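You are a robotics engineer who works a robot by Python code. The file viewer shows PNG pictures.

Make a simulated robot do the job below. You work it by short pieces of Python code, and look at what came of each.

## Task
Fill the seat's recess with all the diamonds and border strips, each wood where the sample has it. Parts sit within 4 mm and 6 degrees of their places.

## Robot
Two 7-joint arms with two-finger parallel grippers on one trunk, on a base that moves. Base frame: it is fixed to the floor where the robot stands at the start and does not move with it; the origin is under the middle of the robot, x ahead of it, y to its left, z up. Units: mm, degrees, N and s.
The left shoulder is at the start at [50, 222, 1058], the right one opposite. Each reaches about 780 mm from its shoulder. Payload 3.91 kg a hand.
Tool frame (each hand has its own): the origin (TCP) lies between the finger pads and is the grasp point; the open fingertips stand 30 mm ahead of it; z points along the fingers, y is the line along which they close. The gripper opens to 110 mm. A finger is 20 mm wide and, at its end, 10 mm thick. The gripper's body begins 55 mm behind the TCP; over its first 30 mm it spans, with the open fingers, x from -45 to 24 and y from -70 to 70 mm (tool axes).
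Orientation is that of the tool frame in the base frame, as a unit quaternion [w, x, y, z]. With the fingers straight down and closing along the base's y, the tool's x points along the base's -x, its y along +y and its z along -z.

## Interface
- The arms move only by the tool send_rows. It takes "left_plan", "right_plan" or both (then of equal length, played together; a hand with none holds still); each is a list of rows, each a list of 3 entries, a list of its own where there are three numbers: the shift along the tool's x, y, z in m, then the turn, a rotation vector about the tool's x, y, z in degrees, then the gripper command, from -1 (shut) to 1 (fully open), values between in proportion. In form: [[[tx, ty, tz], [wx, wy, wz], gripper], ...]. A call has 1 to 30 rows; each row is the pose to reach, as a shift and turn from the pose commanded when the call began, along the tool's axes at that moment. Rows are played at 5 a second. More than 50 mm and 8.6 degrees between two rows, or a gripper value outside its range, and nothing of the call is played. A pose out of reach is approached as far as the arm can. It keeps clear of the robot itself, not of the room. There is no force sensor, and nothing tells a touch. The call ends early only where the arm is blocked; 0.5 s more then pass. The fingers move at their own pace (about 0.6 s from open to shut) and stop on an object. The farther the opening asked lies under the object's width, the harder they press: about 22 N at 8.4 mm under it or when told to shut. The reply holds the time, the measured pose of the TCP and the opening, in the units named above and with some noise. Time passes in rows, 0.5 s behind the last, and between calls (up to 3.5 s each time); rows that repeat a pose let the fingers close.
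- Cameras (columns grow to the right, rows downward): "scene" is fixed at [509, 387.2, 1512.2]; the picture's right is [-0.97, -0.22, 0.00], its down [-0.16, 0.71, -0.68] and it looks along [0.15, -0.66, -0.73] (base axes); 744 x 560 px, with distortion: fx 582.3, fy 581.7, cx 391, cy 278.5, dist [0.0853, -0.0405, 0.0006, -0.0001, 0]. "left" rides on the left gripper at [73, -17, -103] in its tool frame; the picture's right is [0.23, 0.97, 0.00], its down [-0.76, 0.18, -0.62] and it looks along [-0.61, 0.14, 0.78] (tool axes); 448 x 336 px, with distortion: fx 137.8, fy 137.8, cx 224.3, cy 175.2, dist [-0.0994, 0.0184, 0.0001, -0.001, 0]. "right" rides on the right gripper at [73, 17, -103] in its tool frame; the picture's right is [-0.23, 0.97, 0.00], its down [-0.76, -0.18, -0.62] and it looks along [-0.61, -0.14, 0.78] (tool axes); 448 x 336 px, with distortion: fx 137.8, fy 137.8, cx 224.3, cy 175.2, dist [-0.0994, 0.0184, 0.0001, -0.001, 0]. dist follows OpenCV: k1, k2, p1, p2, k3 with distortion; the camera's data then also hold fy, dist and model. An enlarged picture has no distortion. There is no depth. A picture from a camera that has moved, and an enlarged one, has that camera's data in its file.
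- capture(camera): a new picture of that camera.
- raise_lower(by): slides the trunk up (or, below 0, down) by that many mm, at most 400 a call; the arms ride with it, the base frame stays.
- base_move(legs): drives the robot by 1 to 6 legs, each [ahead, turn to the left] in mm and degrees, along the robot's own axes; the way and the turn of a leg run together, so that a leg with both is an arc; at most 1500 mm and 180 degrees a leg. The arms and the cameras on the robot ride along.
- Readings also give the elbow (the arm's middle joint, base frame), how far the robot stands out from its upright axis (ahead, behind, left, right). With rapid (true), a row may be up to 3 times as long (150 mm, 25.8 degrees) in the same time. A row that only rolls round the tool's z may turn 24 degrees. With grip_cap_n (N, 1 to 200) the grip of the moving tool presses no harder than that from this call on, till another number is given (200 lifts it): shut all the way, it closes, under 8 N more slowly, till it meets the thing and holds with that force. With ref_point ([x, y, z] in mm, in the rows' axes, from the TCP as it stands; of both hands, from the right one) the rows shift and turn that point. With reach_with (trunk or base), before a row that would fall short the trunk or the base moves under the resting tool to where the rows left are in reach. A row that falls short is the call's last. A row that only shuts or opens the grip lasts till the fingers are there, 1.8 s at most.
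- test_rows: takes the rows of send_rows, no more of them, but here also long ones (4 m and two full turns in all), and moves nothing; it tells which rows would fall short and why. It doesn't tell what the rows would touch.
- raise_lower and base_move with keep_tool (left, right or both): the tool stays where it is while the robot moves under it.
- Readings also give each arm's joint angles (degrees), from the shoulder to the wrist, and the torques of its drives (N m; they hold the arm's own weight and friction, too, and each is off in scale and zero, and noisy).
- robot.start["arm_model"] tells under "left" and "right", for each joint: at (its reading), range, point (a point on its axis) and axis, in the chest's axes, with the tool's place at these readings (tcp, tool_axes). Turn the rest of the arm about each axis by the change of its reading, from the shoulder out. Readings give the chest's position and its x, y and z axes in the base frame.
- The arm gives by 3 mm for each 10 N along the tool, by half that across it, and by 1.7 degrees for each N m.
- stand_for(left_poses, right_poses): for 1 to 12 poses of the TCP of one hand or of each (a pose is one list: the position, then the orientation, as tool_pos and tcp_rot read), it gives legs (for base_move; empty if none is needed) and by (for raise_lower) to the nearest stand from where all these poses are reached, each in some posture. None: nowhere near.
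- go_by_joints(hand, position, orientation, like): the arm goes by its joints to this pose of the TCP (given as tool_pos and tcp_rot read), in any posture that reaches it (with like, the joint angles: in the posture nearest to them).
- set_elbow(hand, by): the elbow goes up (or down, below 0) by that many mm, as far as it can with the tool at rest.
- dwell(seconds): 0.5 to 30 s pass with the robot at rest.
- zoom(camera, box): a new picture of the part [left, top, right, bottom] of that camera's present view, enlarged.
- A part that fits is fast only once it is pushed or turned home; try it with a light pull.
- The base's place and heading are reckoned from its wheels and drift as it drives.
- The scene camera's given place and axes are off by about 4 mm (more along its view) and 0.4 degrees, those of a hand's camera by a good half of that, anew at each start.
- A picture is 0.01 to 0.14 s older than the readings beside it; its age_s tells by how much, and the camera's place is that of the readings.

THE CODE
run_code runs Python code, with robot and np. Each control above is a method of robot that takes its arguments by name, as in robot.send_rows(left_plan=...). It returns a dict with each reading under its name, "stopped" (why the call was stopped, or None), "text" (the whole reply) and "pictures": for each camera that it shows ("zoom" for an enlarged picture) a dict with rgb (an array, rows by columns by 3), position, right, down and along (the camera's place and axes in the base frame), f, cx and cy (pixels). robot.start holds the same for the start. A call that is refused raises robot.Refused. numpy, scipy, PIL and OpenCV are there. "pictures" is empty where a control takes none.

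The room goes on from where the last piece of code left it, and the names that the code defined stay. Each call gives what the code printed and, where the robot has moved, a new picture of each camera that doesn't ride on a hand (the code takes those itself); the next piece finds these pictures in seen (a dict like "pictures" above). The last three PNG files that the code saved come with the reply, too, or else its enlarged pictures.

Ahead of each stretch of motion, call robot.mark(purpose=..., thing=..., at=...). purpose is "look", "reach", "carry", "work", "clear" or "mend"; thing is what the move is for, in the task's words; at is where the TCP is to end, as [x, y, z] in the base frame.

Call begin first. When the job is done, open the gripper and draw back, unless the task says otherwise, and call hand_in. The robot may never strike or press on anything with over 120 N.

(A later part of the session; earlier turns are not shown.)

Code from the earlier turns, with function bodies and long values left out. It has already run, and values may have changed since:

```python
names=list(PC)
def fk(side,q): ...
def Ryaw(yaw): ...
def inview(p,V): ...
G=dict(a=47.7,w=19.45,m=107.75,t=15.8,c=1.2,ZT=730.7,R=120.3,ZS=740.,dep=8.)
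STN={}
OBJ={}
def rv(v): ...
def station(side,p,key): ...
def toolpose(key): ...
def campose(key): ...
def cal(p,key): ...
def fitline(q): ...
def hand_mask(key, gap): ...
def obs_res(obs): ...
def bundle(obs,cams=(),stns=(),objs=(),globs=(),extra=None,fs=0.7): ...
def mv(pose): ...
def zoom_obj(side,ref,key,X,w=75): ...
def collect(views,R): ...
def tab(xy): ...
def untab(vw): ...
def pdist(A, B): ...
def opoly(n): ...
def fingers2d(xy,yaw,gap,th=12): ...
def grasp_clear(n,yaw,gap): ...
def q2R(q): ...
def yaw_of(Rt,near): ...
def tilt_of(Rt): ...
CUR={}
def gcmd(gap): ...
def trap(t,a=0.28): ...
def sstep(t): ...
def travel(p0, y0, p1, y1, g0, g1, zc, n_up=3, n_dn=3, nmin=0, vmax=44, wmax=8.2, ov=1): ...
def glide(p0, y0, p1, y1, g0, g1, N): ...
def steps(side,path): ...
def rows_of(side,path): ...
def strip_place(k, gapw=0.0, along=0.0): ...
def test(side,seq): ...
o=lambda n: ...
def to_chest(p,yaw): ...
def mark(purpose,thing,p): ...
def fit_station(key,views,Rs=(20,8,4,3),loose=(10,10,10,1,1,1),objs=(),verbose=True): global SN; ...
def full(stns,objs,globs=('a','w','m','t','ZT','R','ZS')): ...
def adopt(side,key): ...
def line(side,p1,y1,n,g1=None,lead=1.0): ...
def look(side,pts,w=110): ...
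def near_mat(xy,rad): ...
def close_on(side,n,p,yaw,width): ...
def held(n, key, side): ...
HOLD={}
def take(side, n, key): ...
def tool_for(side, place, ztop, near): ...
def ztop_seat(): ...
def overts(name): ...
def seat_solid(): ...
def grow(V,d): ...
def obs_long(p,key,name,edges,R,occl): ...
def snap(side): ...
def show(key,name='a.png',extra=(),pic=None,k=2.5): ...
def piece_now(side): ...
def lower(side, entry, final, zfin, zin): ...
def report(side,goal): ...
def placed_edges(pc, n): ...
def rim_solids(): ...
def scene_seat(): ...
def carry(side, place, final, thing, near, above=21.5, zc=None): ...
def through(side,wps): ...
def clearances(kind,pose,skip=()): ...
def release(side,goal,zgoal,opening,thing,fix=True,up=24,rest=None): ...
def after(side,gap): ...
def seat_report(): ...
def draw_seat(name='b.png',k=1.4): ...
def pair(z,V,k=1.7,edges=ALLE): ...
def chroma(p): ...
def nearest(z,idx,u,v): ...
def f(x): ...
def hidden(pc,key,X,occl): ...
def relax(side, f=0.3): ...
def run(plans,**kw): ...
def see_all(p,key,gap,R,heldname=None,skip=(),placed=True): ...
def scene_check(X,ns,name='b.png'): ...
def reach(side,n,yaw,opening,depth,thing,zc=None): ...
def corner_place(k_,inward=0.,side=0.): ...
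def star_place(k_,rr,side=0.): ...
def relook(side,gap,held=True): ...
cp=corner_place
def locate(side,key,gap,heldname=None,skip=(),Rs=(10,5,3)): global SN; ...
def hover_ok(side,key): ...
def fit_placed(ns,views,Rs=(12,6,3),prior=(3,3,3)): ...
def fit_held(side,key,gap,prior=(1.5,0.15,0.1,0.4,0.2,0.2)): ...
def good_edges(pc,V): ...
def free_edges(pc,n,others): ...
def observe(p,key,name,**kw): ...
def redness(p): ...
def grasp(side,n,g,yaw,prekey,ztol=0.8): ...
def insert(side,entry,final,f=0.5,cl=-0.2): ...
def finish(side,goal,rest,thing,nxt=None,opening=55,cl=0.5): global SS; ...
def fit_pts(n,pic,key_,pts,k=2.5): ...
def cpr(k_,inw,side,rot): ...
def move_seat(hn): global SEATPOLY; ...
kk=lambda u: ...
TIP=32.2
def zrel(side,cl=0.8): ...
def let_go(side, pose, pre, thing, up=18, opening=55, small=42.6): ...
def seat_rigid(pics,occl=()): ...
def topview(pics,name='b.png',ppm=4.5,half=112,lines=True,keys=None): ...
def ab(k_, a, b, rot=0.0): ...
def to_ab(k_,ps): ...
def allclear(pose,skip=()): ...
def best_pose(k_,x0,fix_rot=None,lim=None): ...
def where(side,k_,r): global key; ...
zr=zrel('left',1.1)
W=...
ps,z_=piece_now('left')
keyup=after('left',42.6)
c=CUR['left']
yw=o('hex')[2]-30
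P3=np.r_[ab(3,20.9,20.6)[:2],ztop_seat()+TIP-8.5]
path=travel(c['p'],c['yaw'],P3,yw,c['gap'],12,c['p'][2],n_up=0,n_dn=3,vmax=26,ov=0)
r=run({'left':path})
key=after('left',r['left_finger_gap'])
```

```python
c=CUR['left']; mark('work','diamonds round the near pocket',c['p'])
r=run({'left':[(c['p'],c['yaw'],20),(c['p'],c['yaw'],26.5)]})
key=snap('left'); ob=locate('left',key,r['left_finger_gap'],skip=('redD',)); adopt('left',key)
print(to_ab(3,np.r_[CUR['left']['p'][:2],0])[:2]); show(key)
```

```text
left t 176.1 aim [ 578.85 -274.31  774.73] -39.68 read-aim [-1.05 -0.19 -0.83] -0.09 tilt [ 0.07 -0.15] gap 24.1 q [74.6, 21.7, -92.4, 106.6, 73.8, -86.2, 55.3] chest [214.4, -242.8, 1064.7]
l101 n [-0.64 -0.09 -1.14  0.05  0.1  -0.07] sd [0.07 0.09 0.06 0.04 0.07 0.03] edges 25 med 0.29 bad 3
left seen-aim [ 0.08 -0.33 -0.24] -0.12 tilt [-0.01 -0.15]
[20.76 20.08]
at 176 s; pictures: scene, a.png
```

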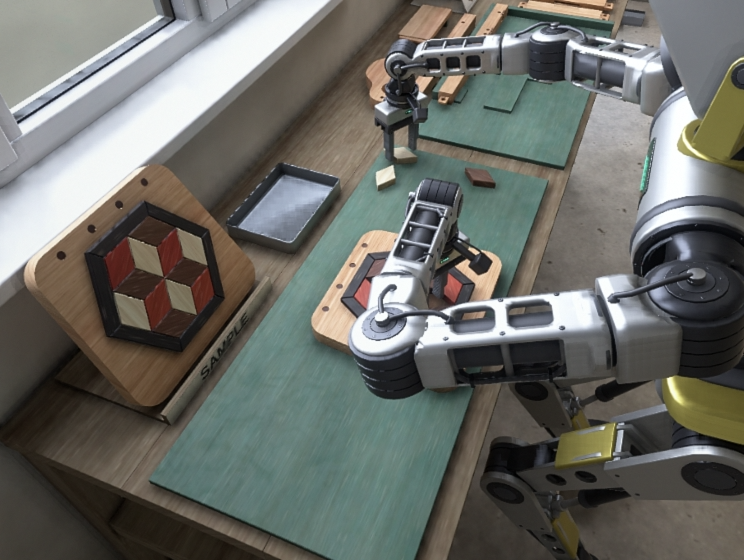

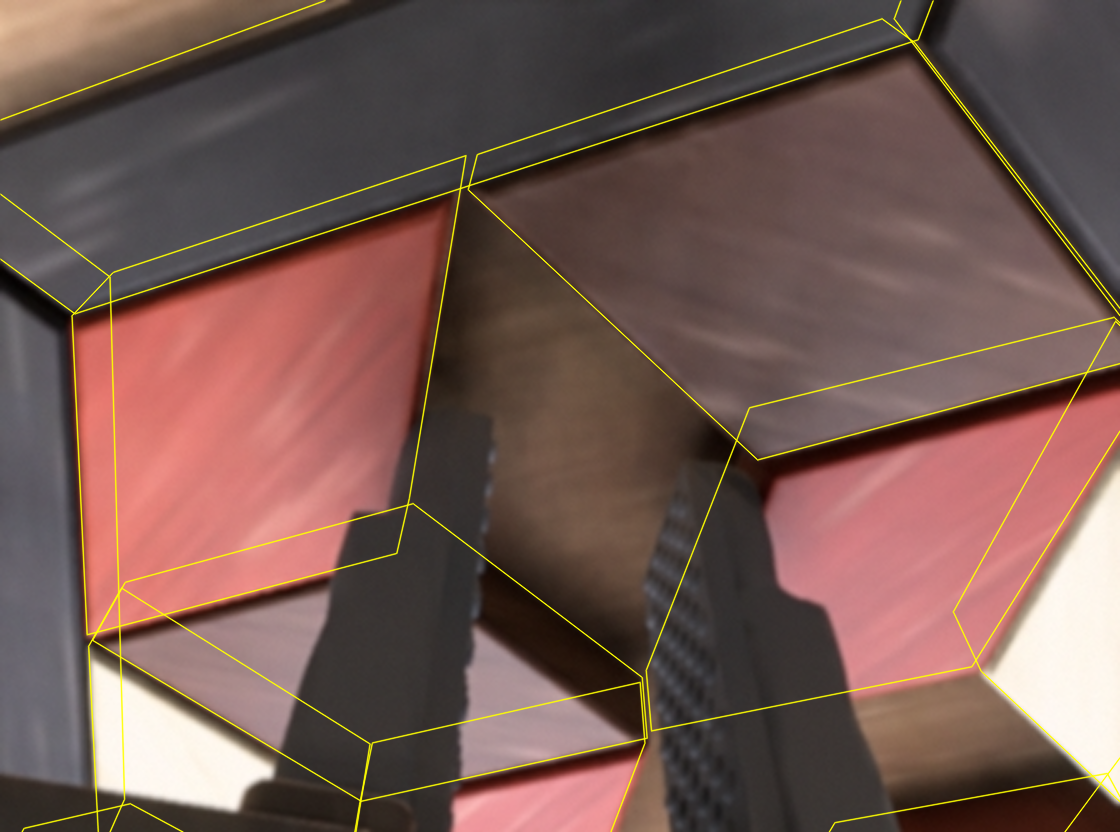

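```python
OBJ['redD']['pose']=ab(2,20.9,21.8)
c=CUR['left']; c['R']=Ryaw(c['yaw']); y0=c['yaw']; y1=o('hex')[2]+30
path=[(c['p'],y0,8)]+[(c['p'],y0+(y1-y0)*s,8) for s in (0.15,0.42,0.7,0.92,1.0)]
r=run({'left':path})
key=snap('left'); ob=locate('left',key,r['left_finger_gap'],skip=('redD',)); adopt('left',key)
print(to_ab(3,np.r_[CUR['left']['p'][:2],0])[:2],CUR['left']['p'][2]-TIP-ztop_seat()); show(key,'c.png')
c=CUR['left']; e=to_ab(3,np.r_[c['p'][:2],0])[:2]-[20.8,20.3]; assert np.abs(e).max()<2.5
P=np.r_[ab(3,20.8,20.3)[:2],c['p'][2]]
r=run({'left':[(P,y1,19),(P,y1,20),(P,y1,27)]})
key=snap('left'); ob=locate('left',key,r['left_finger_gap'],skip=('redD','brownB','redA')); adopt('left',key)
print(to_ab(3,np.r_[CUR['left']['p'][:2],0])[:2]); show(key)
```

```text
left t 177.9 aim [ 578.93 -274.64  774.49] 20.37 read-aim [ 0.17 -0.16 -2.39] 0.14 tilt [ 0.04 -0.23] gap 7.9 q [69.5, 21.6, -86.9, 106.7, 70.4, -90.9, 114.2] chest [214.0, -242.2, 1062.7]
l102 n [ 0.43 -0.7  -1.33 -0.02  0.04 -0.02] sd [0.09 0.09 0.14 0.07 0.08 0.04] edges 22 med 0.24 bad 1
left seen-aim [-0.28 -0.68 -1.07] 0.16 tilt [-0.08 -0.17]
[21.46 19.55] -8.589624443422963
left t 178.6 aim [ 578.7  -274.5   773.42] 20.37 read-aim [-0.3   1.4  -0.22] -0.09 tilt [0.09 0.13] gap 24.4 q [69.6, 21.6, -86.9, 106.7, 70.5, -91.1, 114.0] chest [214.0, -242.1, 1062.7]
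l103 n [ 0.53 -1.19 -1.08 -0.17  0.04 -0.08] sd [0.08 0.09 0.14 0.07 0.08 0.04] edges 24 med 0.25 bad 3
left seen-aim [ 0.04 -0.09  0.26] -0.05 tilt [-0.04 -0.09]
[20.85 20.2 ]
at 179 s; pictures: scene, c.png, a.png
```

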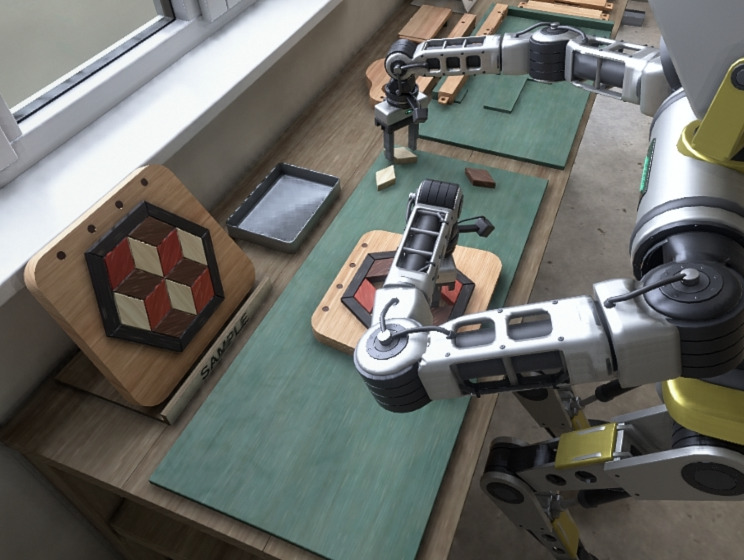

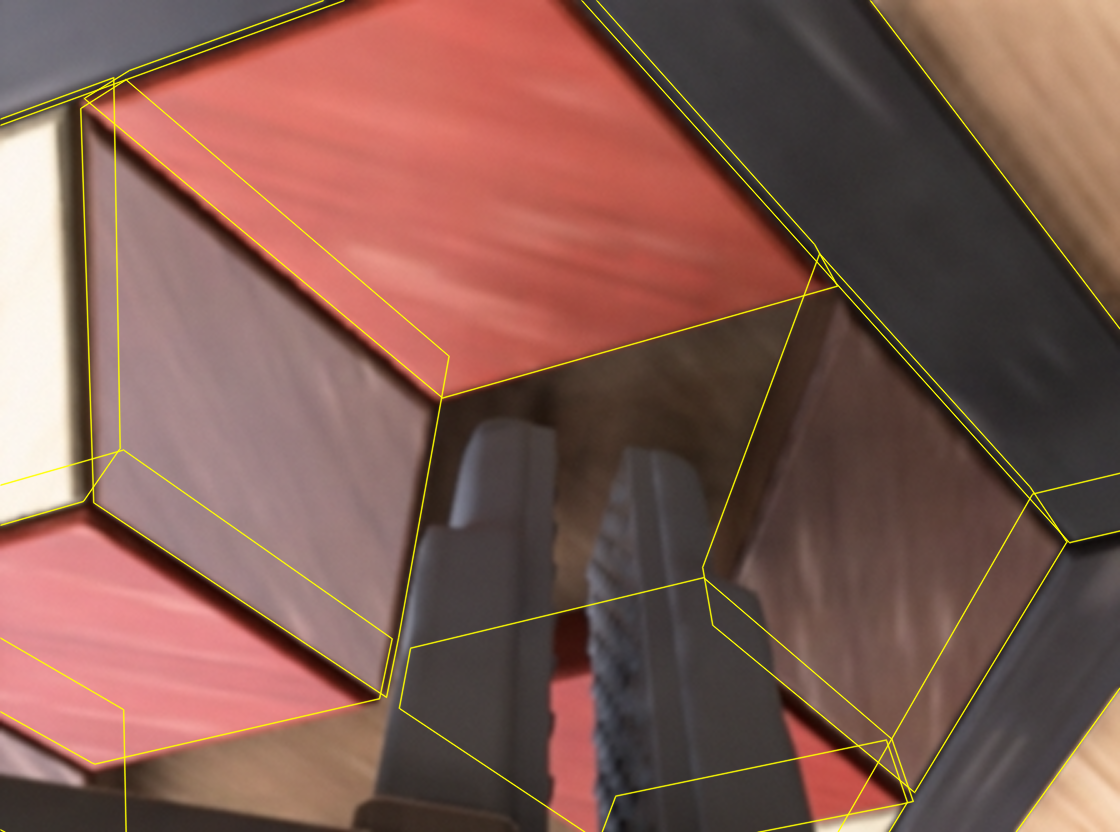

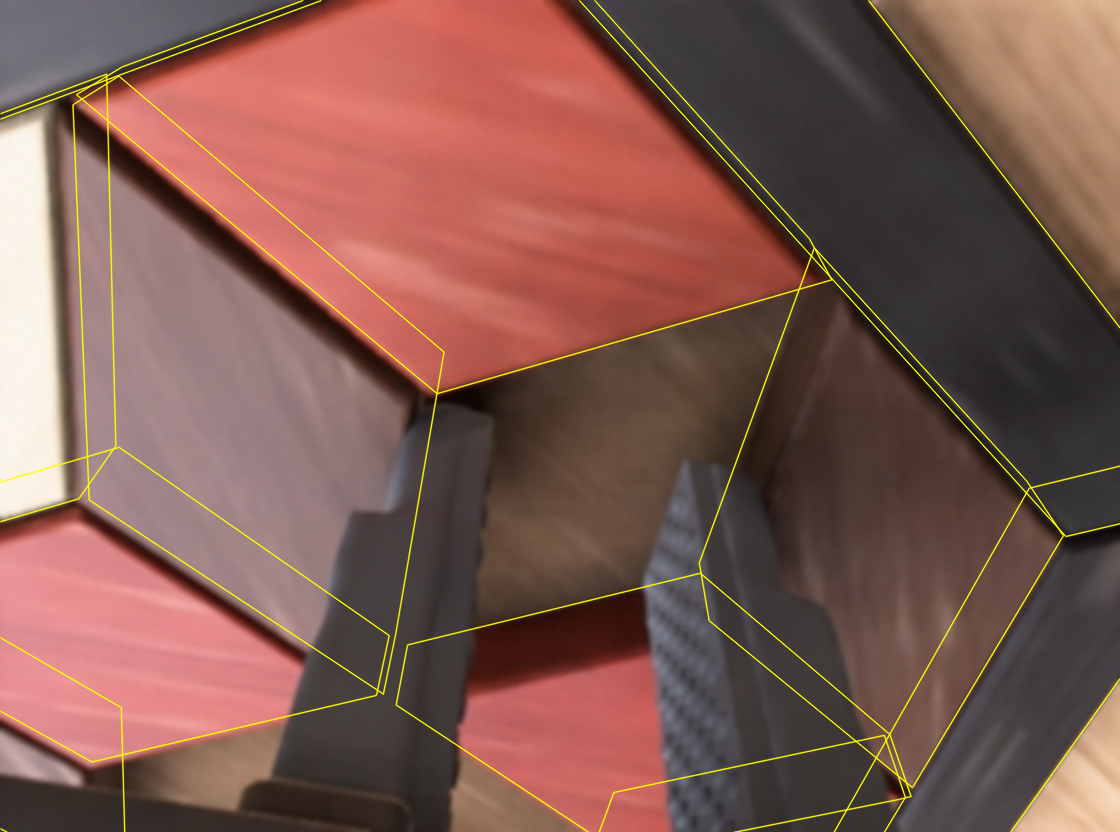

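```python
c=CUR['left']; p0=c['p'].copy(); y0=c['yaw']; home=np.array([725.,-35.,815.])
path=[(p0,y0,16),(p0+[0,0,5],y0,16),(p0+[0,0,16],y0,16)]
path+=travel(p0+[0,0,16],y0,home,-20,16,80,815,n_up=2,n_dn=0,ov=1)
print(steps('left',path)); mark('clear','diamonds round the near pocket',home)
r=run({'left':path})
OBJ['brownB']['pose']=ab(4,22.3,20.4); OBJ['brownA']['pose']=cp(2,0.3,0)
SS=scene_seat(); SS2=scene_seat(); ob=seat_rigid(SS)
dn=[n for n in names if OBJ[n]['where']=='seat' and OBJ[n]['kind']=='d']
ob=fit_placed(dn,[(p,'scene',None) for p in SS+SS2],Rs=(5,3),prior=(0.7,0.7,1))
x=best_pose(3,(21,21,0)); print('pocket 3',x,clearances('d',ab(3,*x)))
x=best_pose(0,(21,21,0)); print('pocket 0',x,clearances('d',ab(0,*x)))
topview(SS,'b.png',half=95,ppm=6);
```

```text
(13, np.float64(41.6), np.float64(6.0))
left t 181.8 aim [725. -35. 815.] -20.0 read-aim [-0.5  1.1  1.1] -0.04 tilt [0.13 0.09] gap 79.5 q [76.7, 54.8, -82.1, 94.2, 82.1, -87.5, 28.3] chest [215.2, -242.8, 1061.8]
seat moved [-0.07  0.02 -0.01] edges 15 med 0.32
brownA moved (own axes) [0.11 0.19] 0.16 sd [0.66 0.26 0.24] edges 6 med 0.13
redA moved (own axes) [-0.59  1.01] 0.19 sd [0.54 0.45 0.22] edges 8 med 0.13
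redB moved (own axes) [ 0.04 -0.04] -0.05 sd [0.03 0.12 0.25] edges 18 med 0.13
creamA moved (own axes) [-0.06  0.11] 0.05 sd [0.66 0.25 0.25] edges 6 med 0.13
brownB moved (own axes) [-0.07 -0.12] -0.01 sd [0.66 0.25 0.25] edges 8 med 0.13
redC moved (own axes) [-0.02  0.04] 0.06 sd [0.54 0.45 0.31] edges 6 med 0.13
creamD moved (own axes) [0. 0.] 0.0 sd [0.7 0.7 1. ] edges 0 med 0.13
brownD moved (own axes) [0.02 0.03] 0.02 sd [0.66 0.25 0.27] edges 8 med 0.13
redD moved (own axes) [-0.06 -0.42] -0.18 sd [0.05 0.07 0.16] edges 16 med 0.13
pocket 3 [20.54 20.72  0.52] {'brownA': 1.3, 'redA': 1.28, 'brownB': 1.89, 'redC': 1.43, 'redD': 1.37, 's4': 1.49}
pocket 0 [20.99 20.21 -1.46] {'redA': 0.41, 'redB': 0.41, 'brownB': 3.17, 'brownD': 0.66, 'redD': 0.63, 's1': 1.61}
at 182 s; pictures: scene, b.png
```

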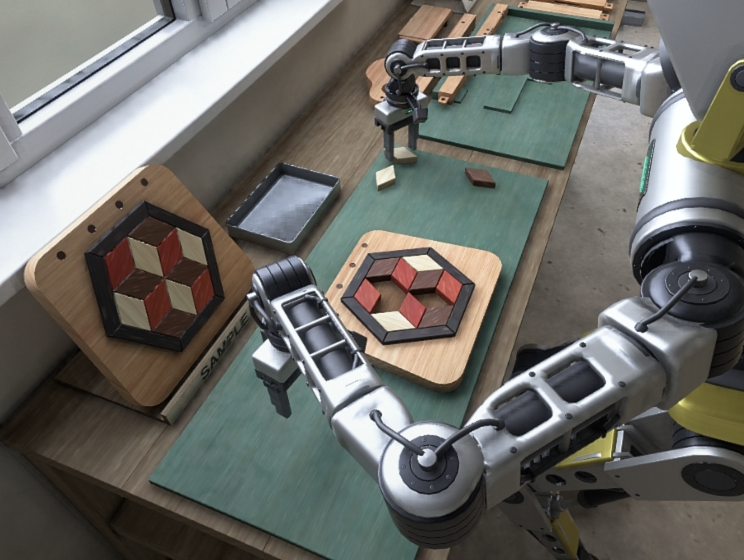

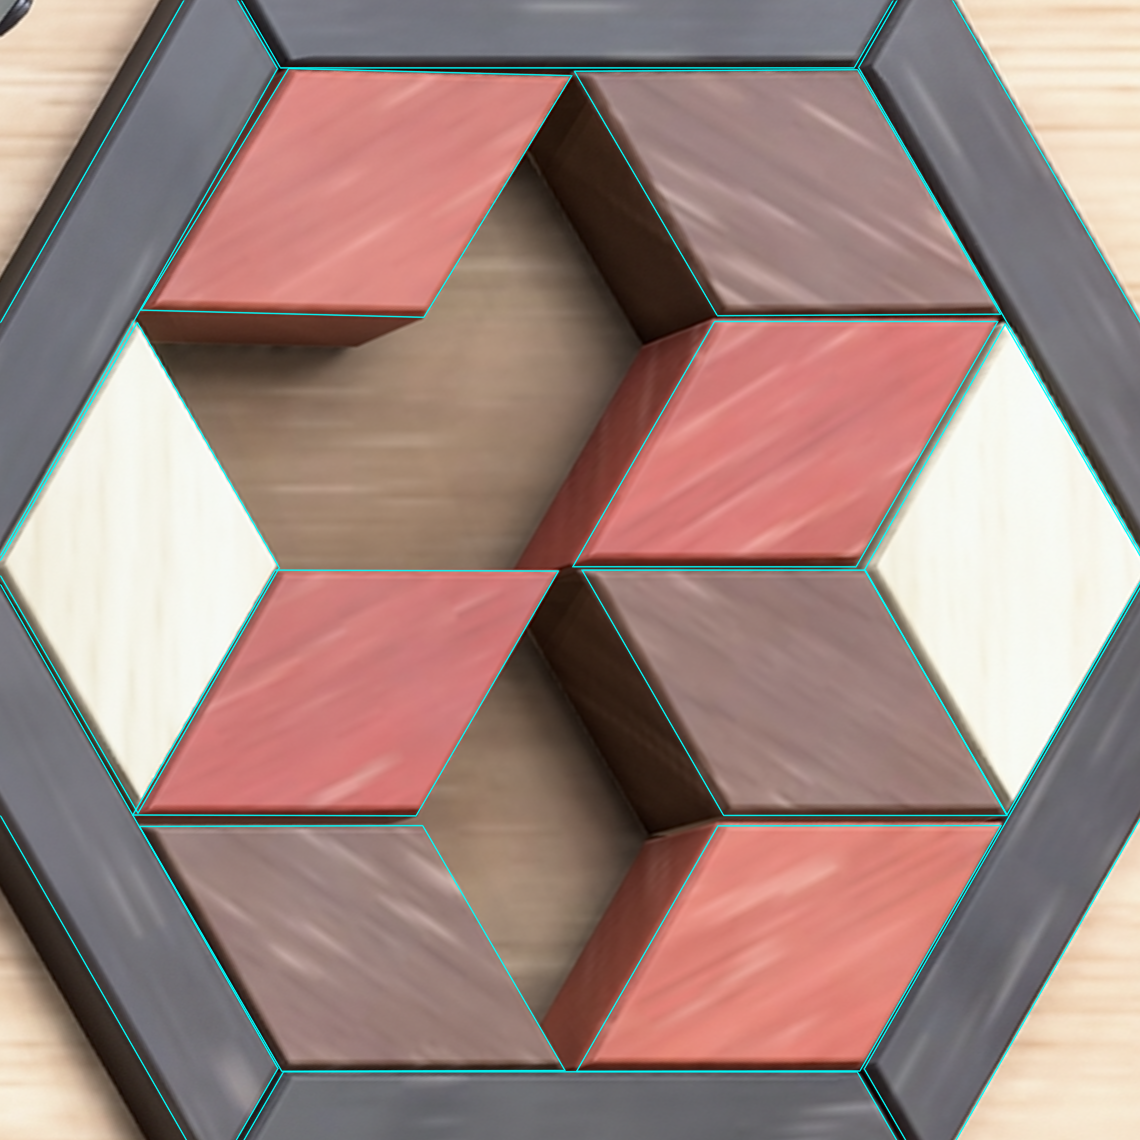

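```python
X3=best_pose(3,(21,21,0),fix_rot=0.2); print(X3,clearances('d',ab(3,*X3)))
keyR=snap('right'); ob=locate('right',keyR,55); adopt('right',keyR); show(keyR,'c.png')
gR=np.r_[o('creamC')[:2],G['ZT']+TIP-5.8]; yw=o('creamC')[2]-210; print(gR-CUR['right']['p'],yw,CUR['right']['yaw'])
mark('reach','cream diamond',gR)
key,gap=grasp('right','creamC',gR,yw,keyR,ztol=0.9); print(HOLD['right'],gap); show(key,'b.png',extra=['H'])
relax('right',0.7)
key=carry('right',ab(3,*X3),ab(3,*X3),'cream diamond',-39.6,above=23.5)
ps,z_=piece_now('right'); print(to_ab(3,ps),z_-ztop_seat(),clearances('d',ps),hover_ok('right',key)); show(key,extra=['H'])
```

```text
[20.81 20.72  0.2 ] {'brownA': 1.36, 'redA': 1.19, 'brownB': 1.96, 'redC': 1.36, 'redD': 1.83, 's4': 1.22}
r104 n [ 0.17 -0.09  0.39  0.07 -0.17 -0.07] sd [0.11 0.1  0.14 0.1  0.08 0.02] edges 21 med 0.43 bad 3
right seen-aim [0.06 0.03 0.19] -0.01 tilt [-0.01  0.03]
[ 1.47  0.84 -2.03] -39.49091636655268 -39.54246623631487
right t 182.6 aim [ 718.06 -702.16  758.36] -39.49 read-aim [-0.76 -0.84  1.24] -0.02 tilt [-0.04 -0.11] gap 40.1 q [75.0, 38.3, -83.0, 46.3, -96.9, 80.3, -141.9] chest [215.0, -242.8, 1061.8]
r105 n [ 0.79  0.77  0.19 -0.03 -0.01  0.3 ] sd [0.19 0.14 0.25 0.13 0.12 0.03] edges 13 med 0.31 bad 2
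right seen-aim [0.72 1.52 1.15] 0.32 tilt [-0.13 -0.07]
held creamC [ -0.43   0.    30.   -27.56   0.     0.  ] 1.58
in hand [ 0.56  0.03 -0.02  0.39 -0.03  0.02] sd [0.14 0.08 0.09 0.25 0.19 0.19] edges 9 med 0.06
{'n': 'creamC', 'pose': array([  0.13,   0.15,  30.  , -27.17,   0.  ,   0.  ])} 40.1
(18, np.float64(42.8), np.float64(0.0))
right t 186.5 aim [ 578.44 -274.14  800.48] -39.44 read-aim [-0.04  0.44 -2.58] -0.08 tilt [-0.15 -0.07] gap 40.2 q [74.7, 11.0, -88.4, 99.4, -104.9, 91.3, -61.7] chest [215.7, -242.7, 1064.8]
r106 n [ 0.71  0.39 -0.27  0.19  0.08 -0.1 ] sd [0.12 0.1  0.09 0.05 0.08 0.03] edges 25 med 0.15 bad 0
in hand [ 0.14 -0.04 -0.04  0.18 -0.05  0.05] sd [0.13 0.1  0.09 0.25 0.19 0.19] edges 9 med 0.09
right seen-aim [ 0.86 -0.61 -2.13] -0.2 tilt [-0.23  0.15]
[20.75 19.95 -0.  ] 21.367852267893568 {'brownA': 2.03, 'redA': 0.35, 'brownB': 1.24, 'redC': 1.49, 'redD': 1.88, 's4': 2.05} True
at 187 s; pictures: scene, c.png, b.png, a.png
```

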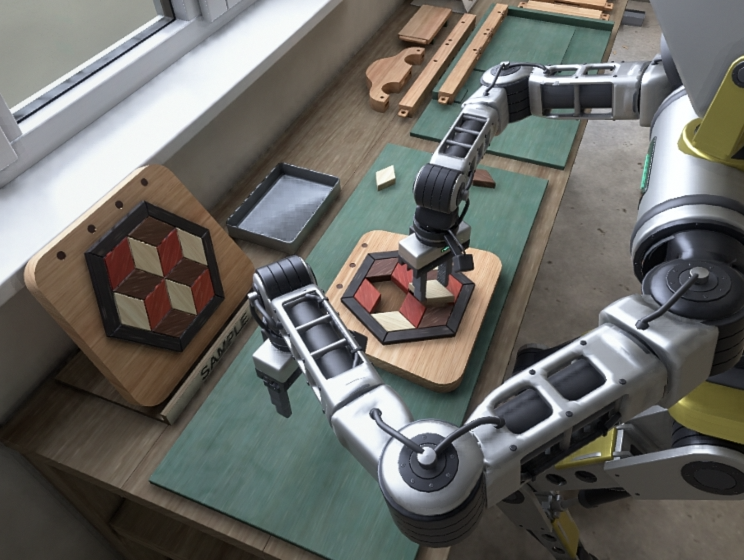

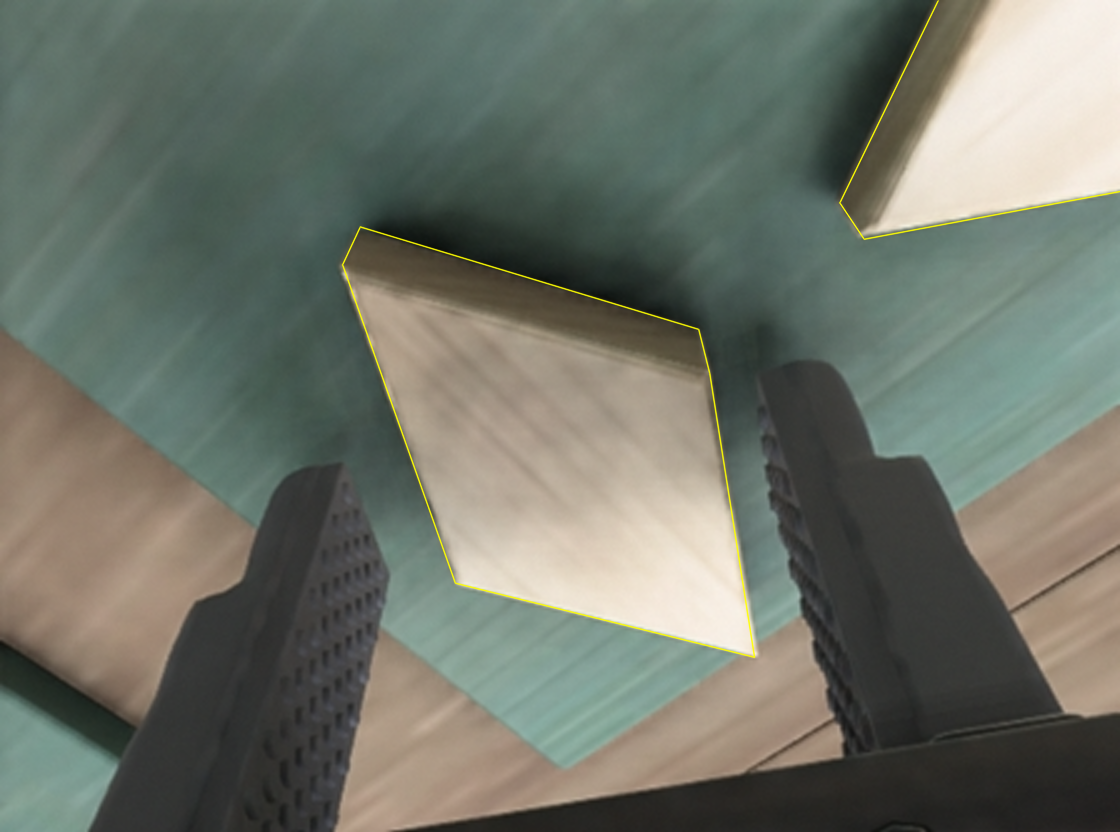

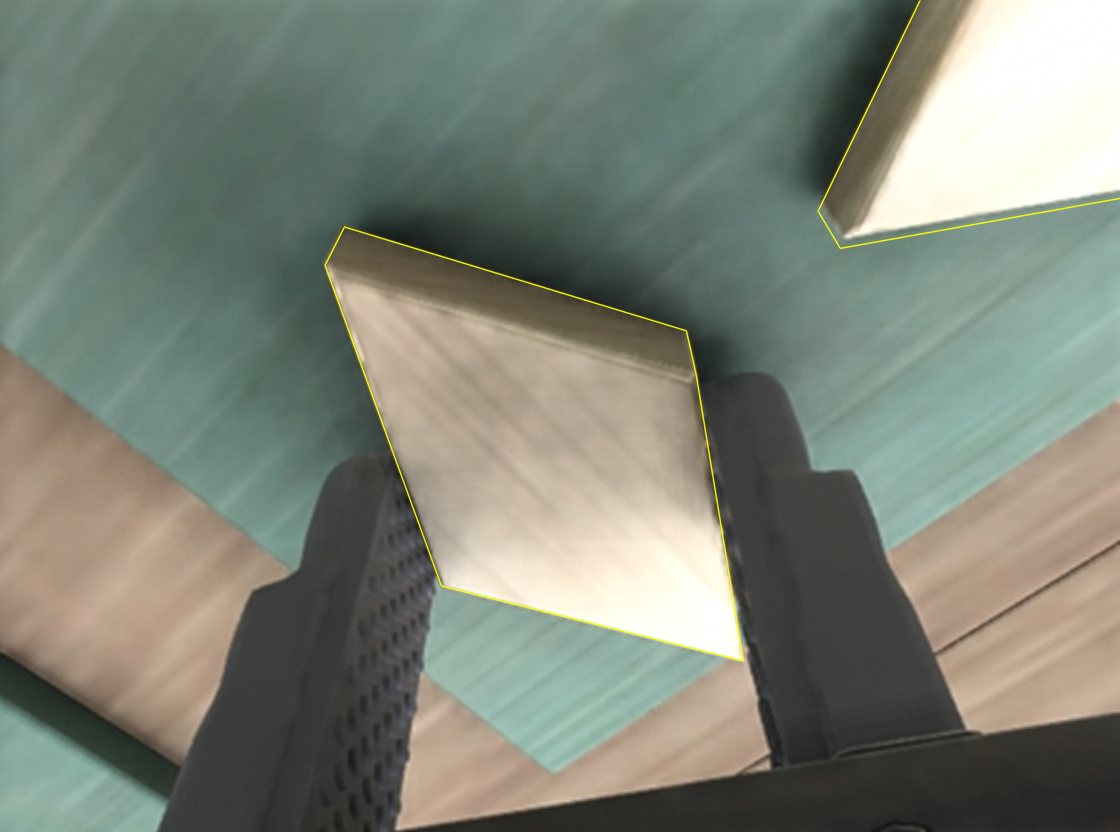

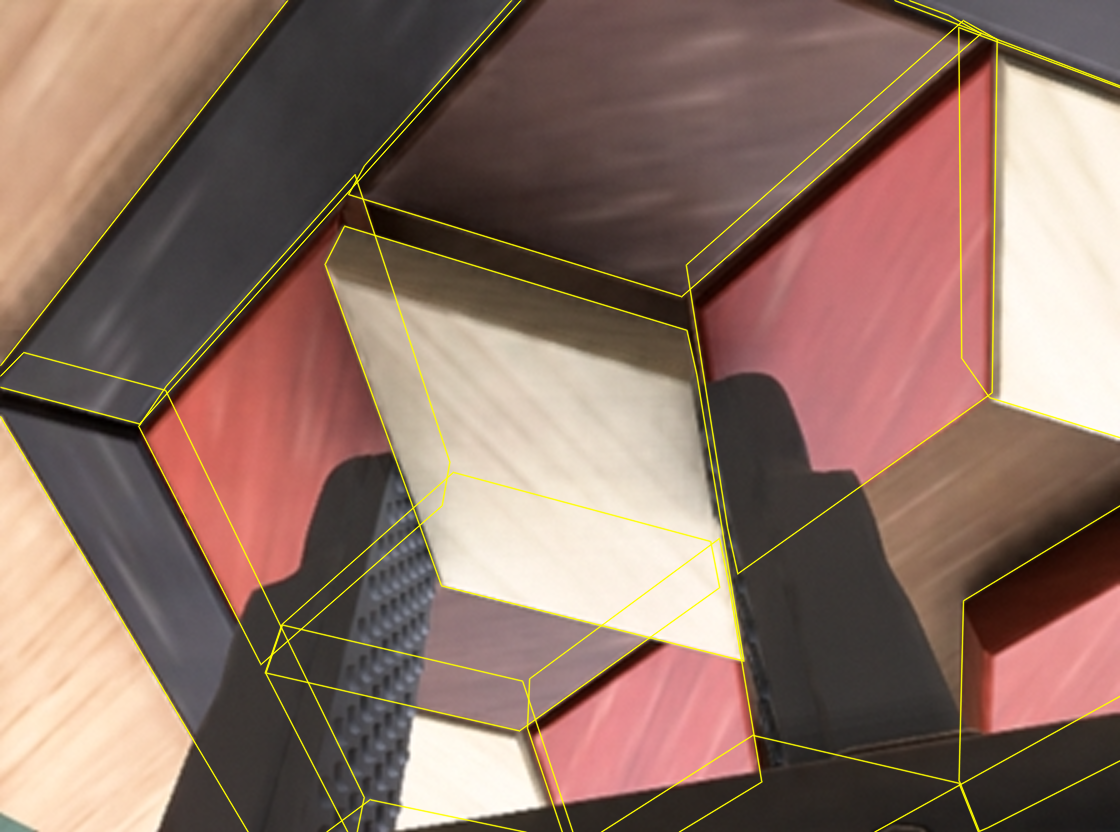

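```python
HOLD['right']['pose'][[0,3]]=[0.2,-27.1]
T3=(20.7,20.7,0.2)
r=through('right',[(ab(3,*T3),20),(ab(3,*T3),18.1)])
ps,dz=where('right',3,r); show(key,extra=['H'])
```

```text
right t 187.5 aim [ 578.63 -274.15  795.01] -39.44 read-aim [-0.63 -0.65  0.09] 0.43 tilt [ 0.32 -0.48] gap 40.2 q [74.6, 10.8, -88.9, 99.6, -105.7, 91.1, -61.8] chest [215.7, -242.7, 1064.8]
r107 n [ 0.65 -0.24 -1.33  0.24  0.14 -0.18] sd [0.12 0.1  0.09 0.05 0.08 0.04] edges 26 med 0.21 bad 1
in hand [ 0.06 -0.05 -0.04  0.15 -0.05  0.05] sd [0.13 0.1  0.09 0.25 0.19 0.19] edges 9 med 0.1
right seen-aim [ 0.29 -0.37  0.43] 0.24 tilt [ 0.23 -0.21]
a,b,turn [20.81 20.12  0.44] dz 18.52 finger 13.43 {'brownA': 1.91, 'redA': 0.63, 'brownB': 1.31, 'redC': 1.21, 'redD': 1.69, 's4': 1.82}
at 187 s; pictures: scene, a.png
```

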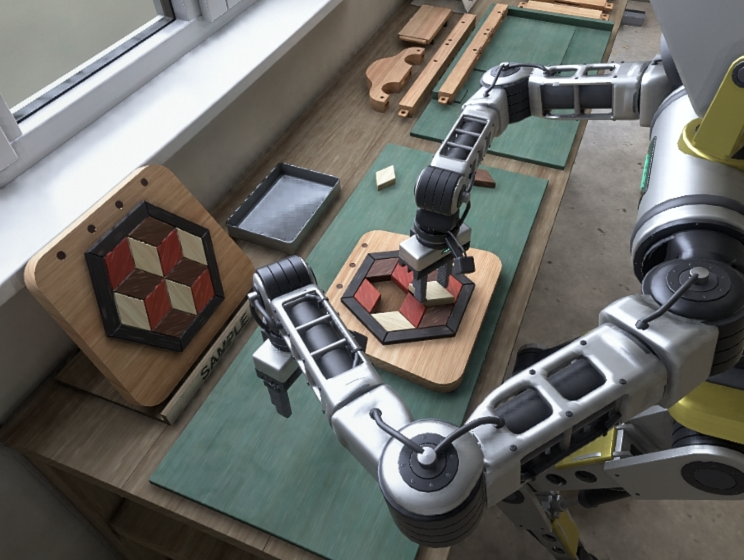

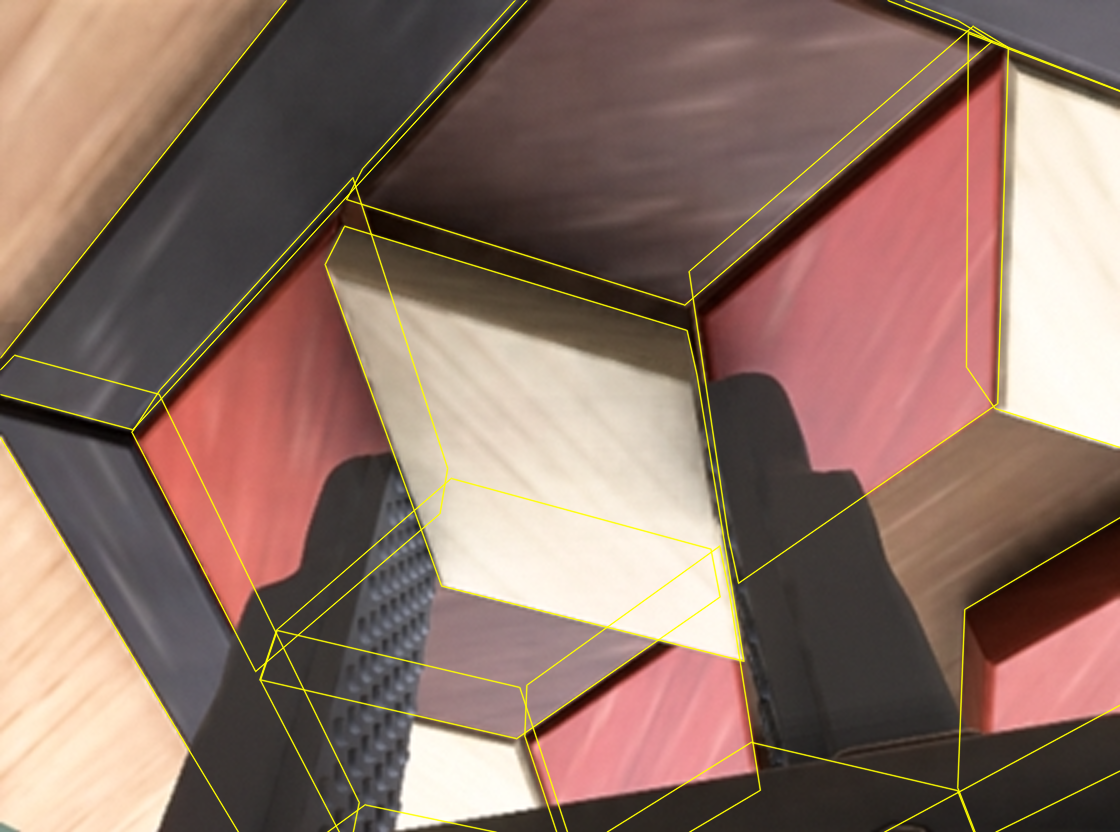

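```python
zr=zrel('right',0.9); T3=(20.65,20.8,0.2)
r=through('right',[(ab(3,*T3),17.3),(ab(3,*T3),14.5),(ab(3,*T3),10.5),(ab(3,*T3),zr+1.2),(ab(3,*T3),zr)])
ps,dz=where('right',3,r)
```

```text
right t 188.8 aim [ 578.59 -274.06  782.91] -39.44 read-aim [-0.69  2.46 -1.11] 0.43 tilt [ 0.29 -0.22] gap 40.2 q [73.4, 10.6, -90.0, 98.6, -106.9, 89.8, -62.0] chest [215.7, -242.7, 1064.8]
r108 n [ 0.36 -0.99  0.64  0.14  0.11 -0.04] sd [0.1  0.09 0.08 0.05 0.08 0.03] edges 25 med 0.17 bad 3
in hand [-0.59  0.15  0.07 -0.37  0.09 -0.11] sd [0.24 0.1  0.1  0.31 0.19 0.19] edges 9 med 0.35
right seen-aim [-0.17  0.98 -0.6 ] 0.17 tilt [ 0.03 -0.11]
a,b,turn [20.04 21.72  0.37] dz 5.4 finger 0.3 {'brownA': 0.32, 'redA': 2.19, 'brownB': 2.93, 'redC': 2.03, 'redD': 0.94, 's4': 0.99}
at 189 s; pictures: scene, a.png
```

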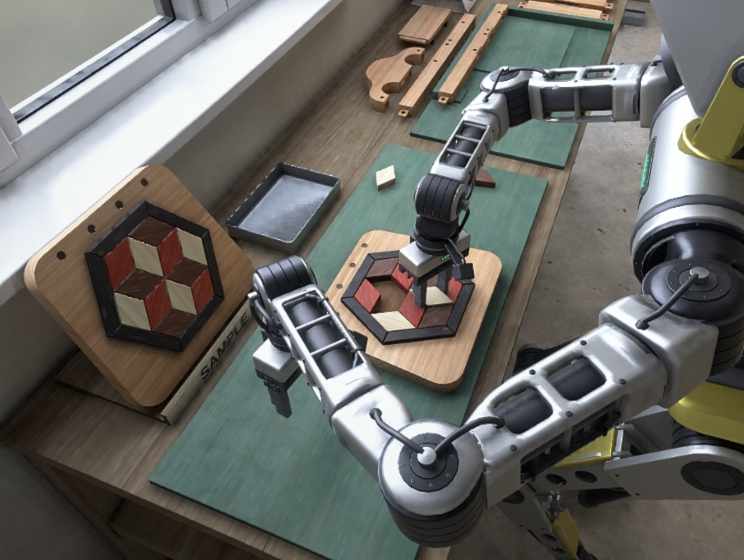

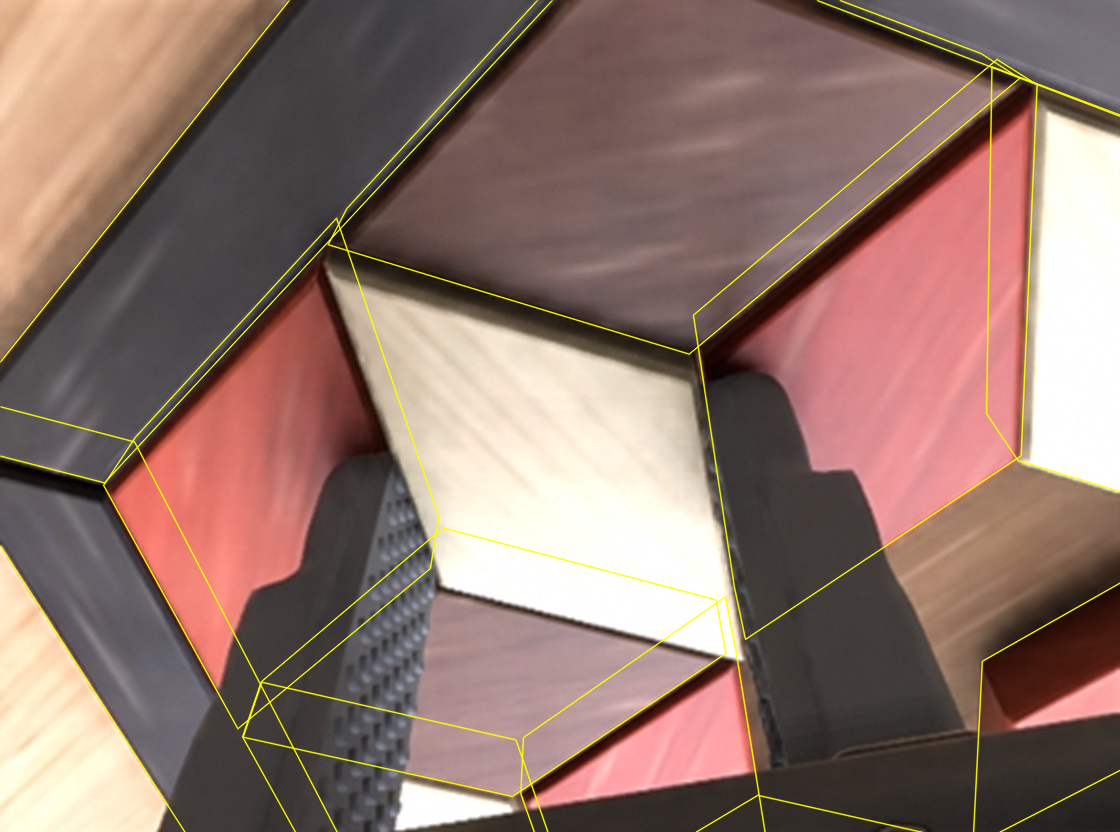

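```python
c=CUR['right']; ps,z_=piece_now('right')
r=let_go('right',ps,[(c['p']+[0,-0.5,0.7],c['yaw'],c['gap'])],'cream diamond',up=12,opening=42.6)
keyup=after('right',42.6); show(keyup)
SS=scene_seat(); topview(SS,'b.png',half=95,ppm=6);
```

```text
right t 190.0 aim [ 578.42 -273.58  795.01] -39.26 read-aim [0.08 1.08 0.09] -0.25 tilt [0.25 0.03] gap 42.6 q [74.5, 10.9, -88.7, 99.6, -105.4, 90.8, -61.4] chest [215.7, -242.7, 1064.8]
r109 n [ 1.24 -0.33  0.97  0.15  0.1  -0.13] sd [0.11 0.11 0.09 0.05 0.08 0.03] edges 25 med 0.27 bad 2
right seen-aim [ 0.2  -0.28  0.8 ] -0.34 tilt [0.03 0.21]
at 190 s; pictures: scene, a.png, b.png
```

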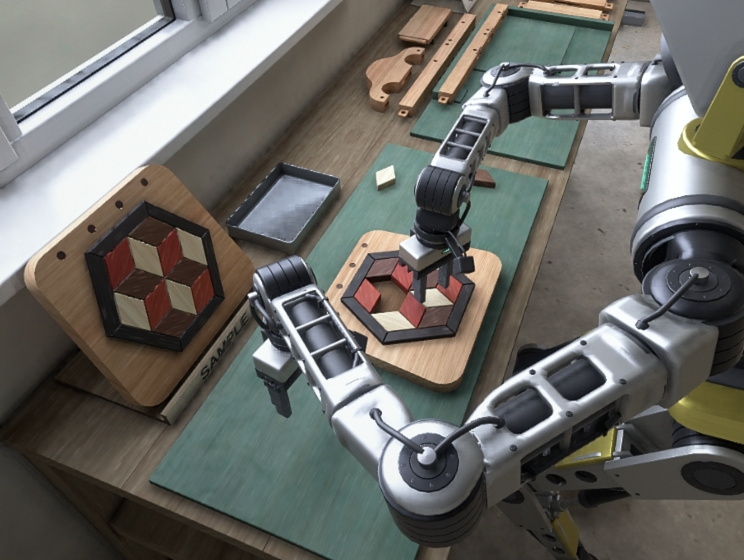

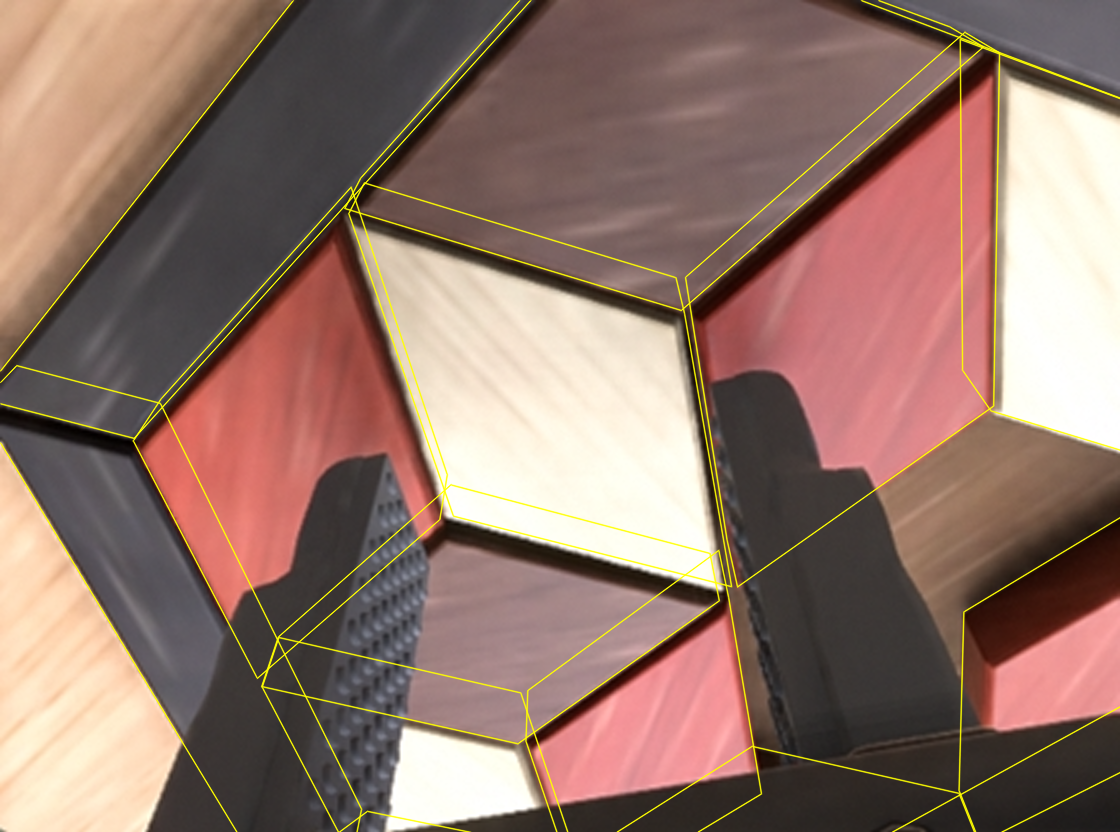

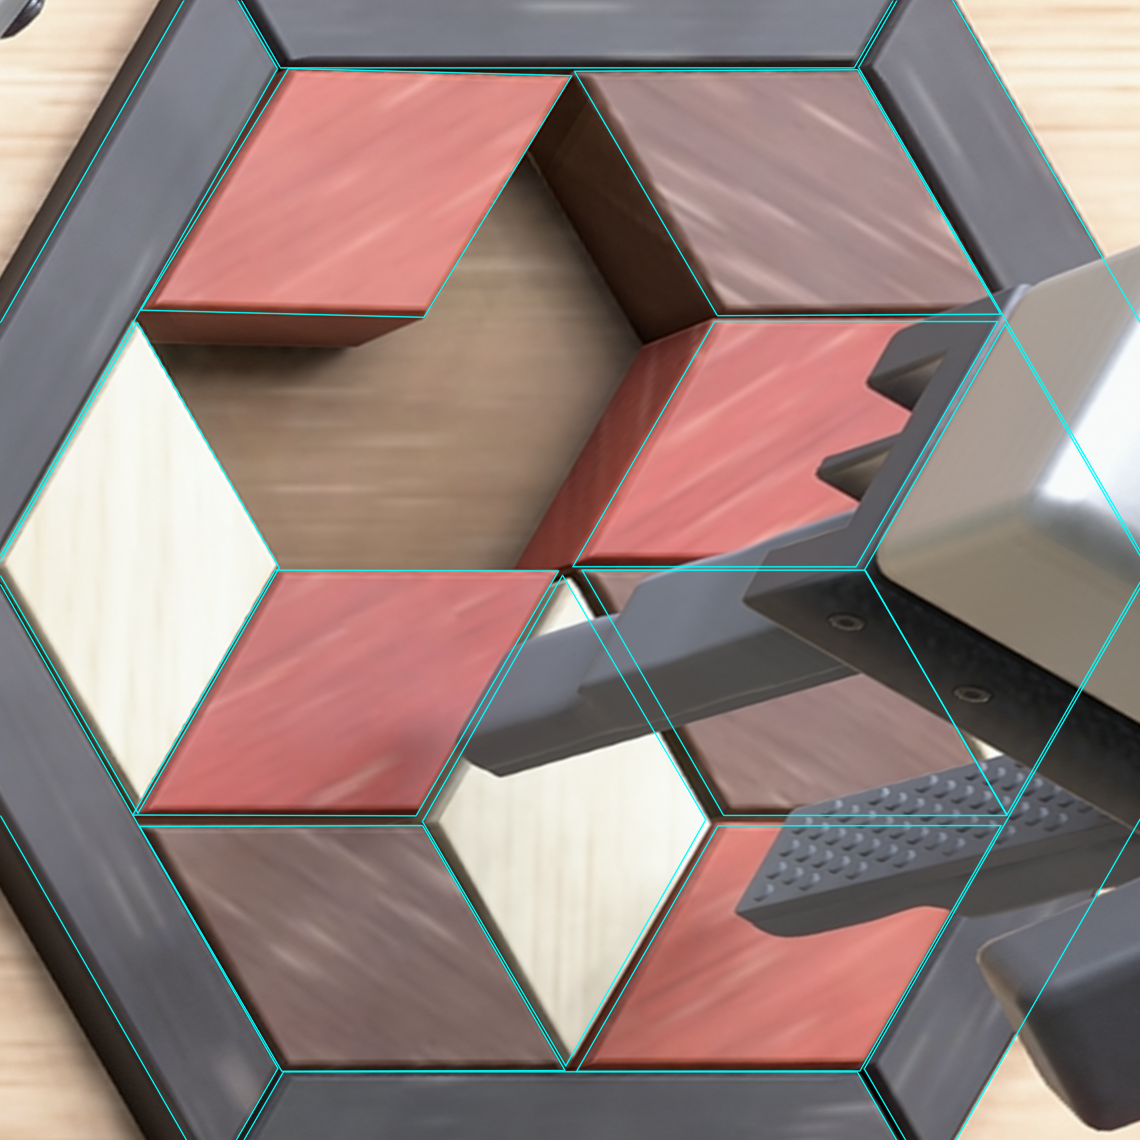

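```python
OBJ['creamC']['pose']=ab(3,20.9,21.1)
def dip(side,k_,a,b,yw,thing,g=12,depth=8.5):
    global key
    c=CUR[side]; P=np.r_[ab(k_,a,b)[:2],ztop_seat()+TIP-depth]
    path=travel(c['p'],c['yaw'],P,yw,c['gap'],g,c['p'][2],n_up=0,n_dn=3,vmax=28,ov=0); path[-1]=(P,yw,g)
    for p,y,g_ in path: print(tab(p).round(1),round(p[2]-TIP-ztop_seat(),1),round(y,1),round(g_,1))
    mark('reach',thing,P); r=run({side:path})
    key=after(side,r[side+'_finger_gap']); e=to_ab(k_,np.r_[CUR[side]['p'][:2],0])[:2]; print(e,CUR[side]['p'][2]-TIP-ztop_seat()); return e
def spread(side,k_,a,b,thing,skip,g=26.5):
    global key
    c=CUR[side]; e=to_ab(k_,np.r_[c['p'][:2],0])[:2]-[a,b]; assert np.abs(e).max()<3
    P=np.r_[ab(k_,a,b)[:2],c['p'][2]]; mark('work',thing,P)
    path=[(P,c['yaw'],18),(P,c['yaw'],20),(P,c['yaw'],g)] if np.abs(e).max()>0.6 else [(c['p'],c['yaw'],20),(c['p'],c['yaw'],g)]
    r=run({side:path}); key=snap(side); ob=locate(side,key,r[side+'_finger_gap'],skip=skip); adopt(side,key)
    print(to_ab(k_,np.r_[CUR[side]['p'][:2],0])[:2]); return r
e=dip('right',0,20.45,20.4,o('hex')[2]-30,'diamonds round the far pocket'); show(key,'c.png')
r=spread('right',0,20.45,20.4,'diamonds round the far pocket',('redA','redB')); show(key)
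SS=scene_seat(); topview(SS,'b.png',half=95,ppm=6);
```

```text
[-27.5   0.3] 13.8 -39.6 33.7
[-0.2  0.2] 13.8 -39.6 18.1
[27.2  0.1] 13.8 -39.6 12.0
[40.8  0. ] 10.3 -39.6 12.0
[40.8  0. ] 2.7 -39.6 12.0
[40.8  0. ] -5.0 -39.6 12.0
[40.8  0. ] -8.5 -39.6 12
right t 191.8 aim [ 659.47 -287.88  773.51] -39.64 read-aim [-0.77  0.88 -1.41] 0.01 tilt [-0.19 -0.18] gap 12.0 q [74.6, 6.9, -88.9, 78.2, -104.7, 86.4, -78.2] chest [215.7, -242.6, 1064.8]
r110 n [ 0.45 -0.13  0.39  0.01 -0.06 -0.07] sd [0.08 0.07 0.06 0.04 0.04 0.04] edges 29 med 0.21 bad 0
right seen-aim [-0.51  0.07 -1.22] 0.07 tilt [-0.17 -0.06]
[20.18 20.16] -9.724560414769257
right t 192.3 aim [ 658.97 -287.82  772.29] -39.56 read-aim [-0.07 -0.18  1.61] -0.06 tilt [-0.19 -0.18] gap 24.3 q [74.7, 7.0, -88.8, 78.3, -104.6, 86.4, -78.2] chest [215.7, -242.5, 1064.8]
r111 n [-1.26 -0.14 -0.21  0.06 -0.02 -0.17] sd [0.08 0.07 0.06 0.04 0.04 0.04] edges 29 med 0.21 bad 3
right seen-aim [0.14 0.52 0.94] 0.01 tilt [-0.13  0.01]
[20.67 19.72]
at 192 s; pictures: scene, c.png, a.png, b.png
```

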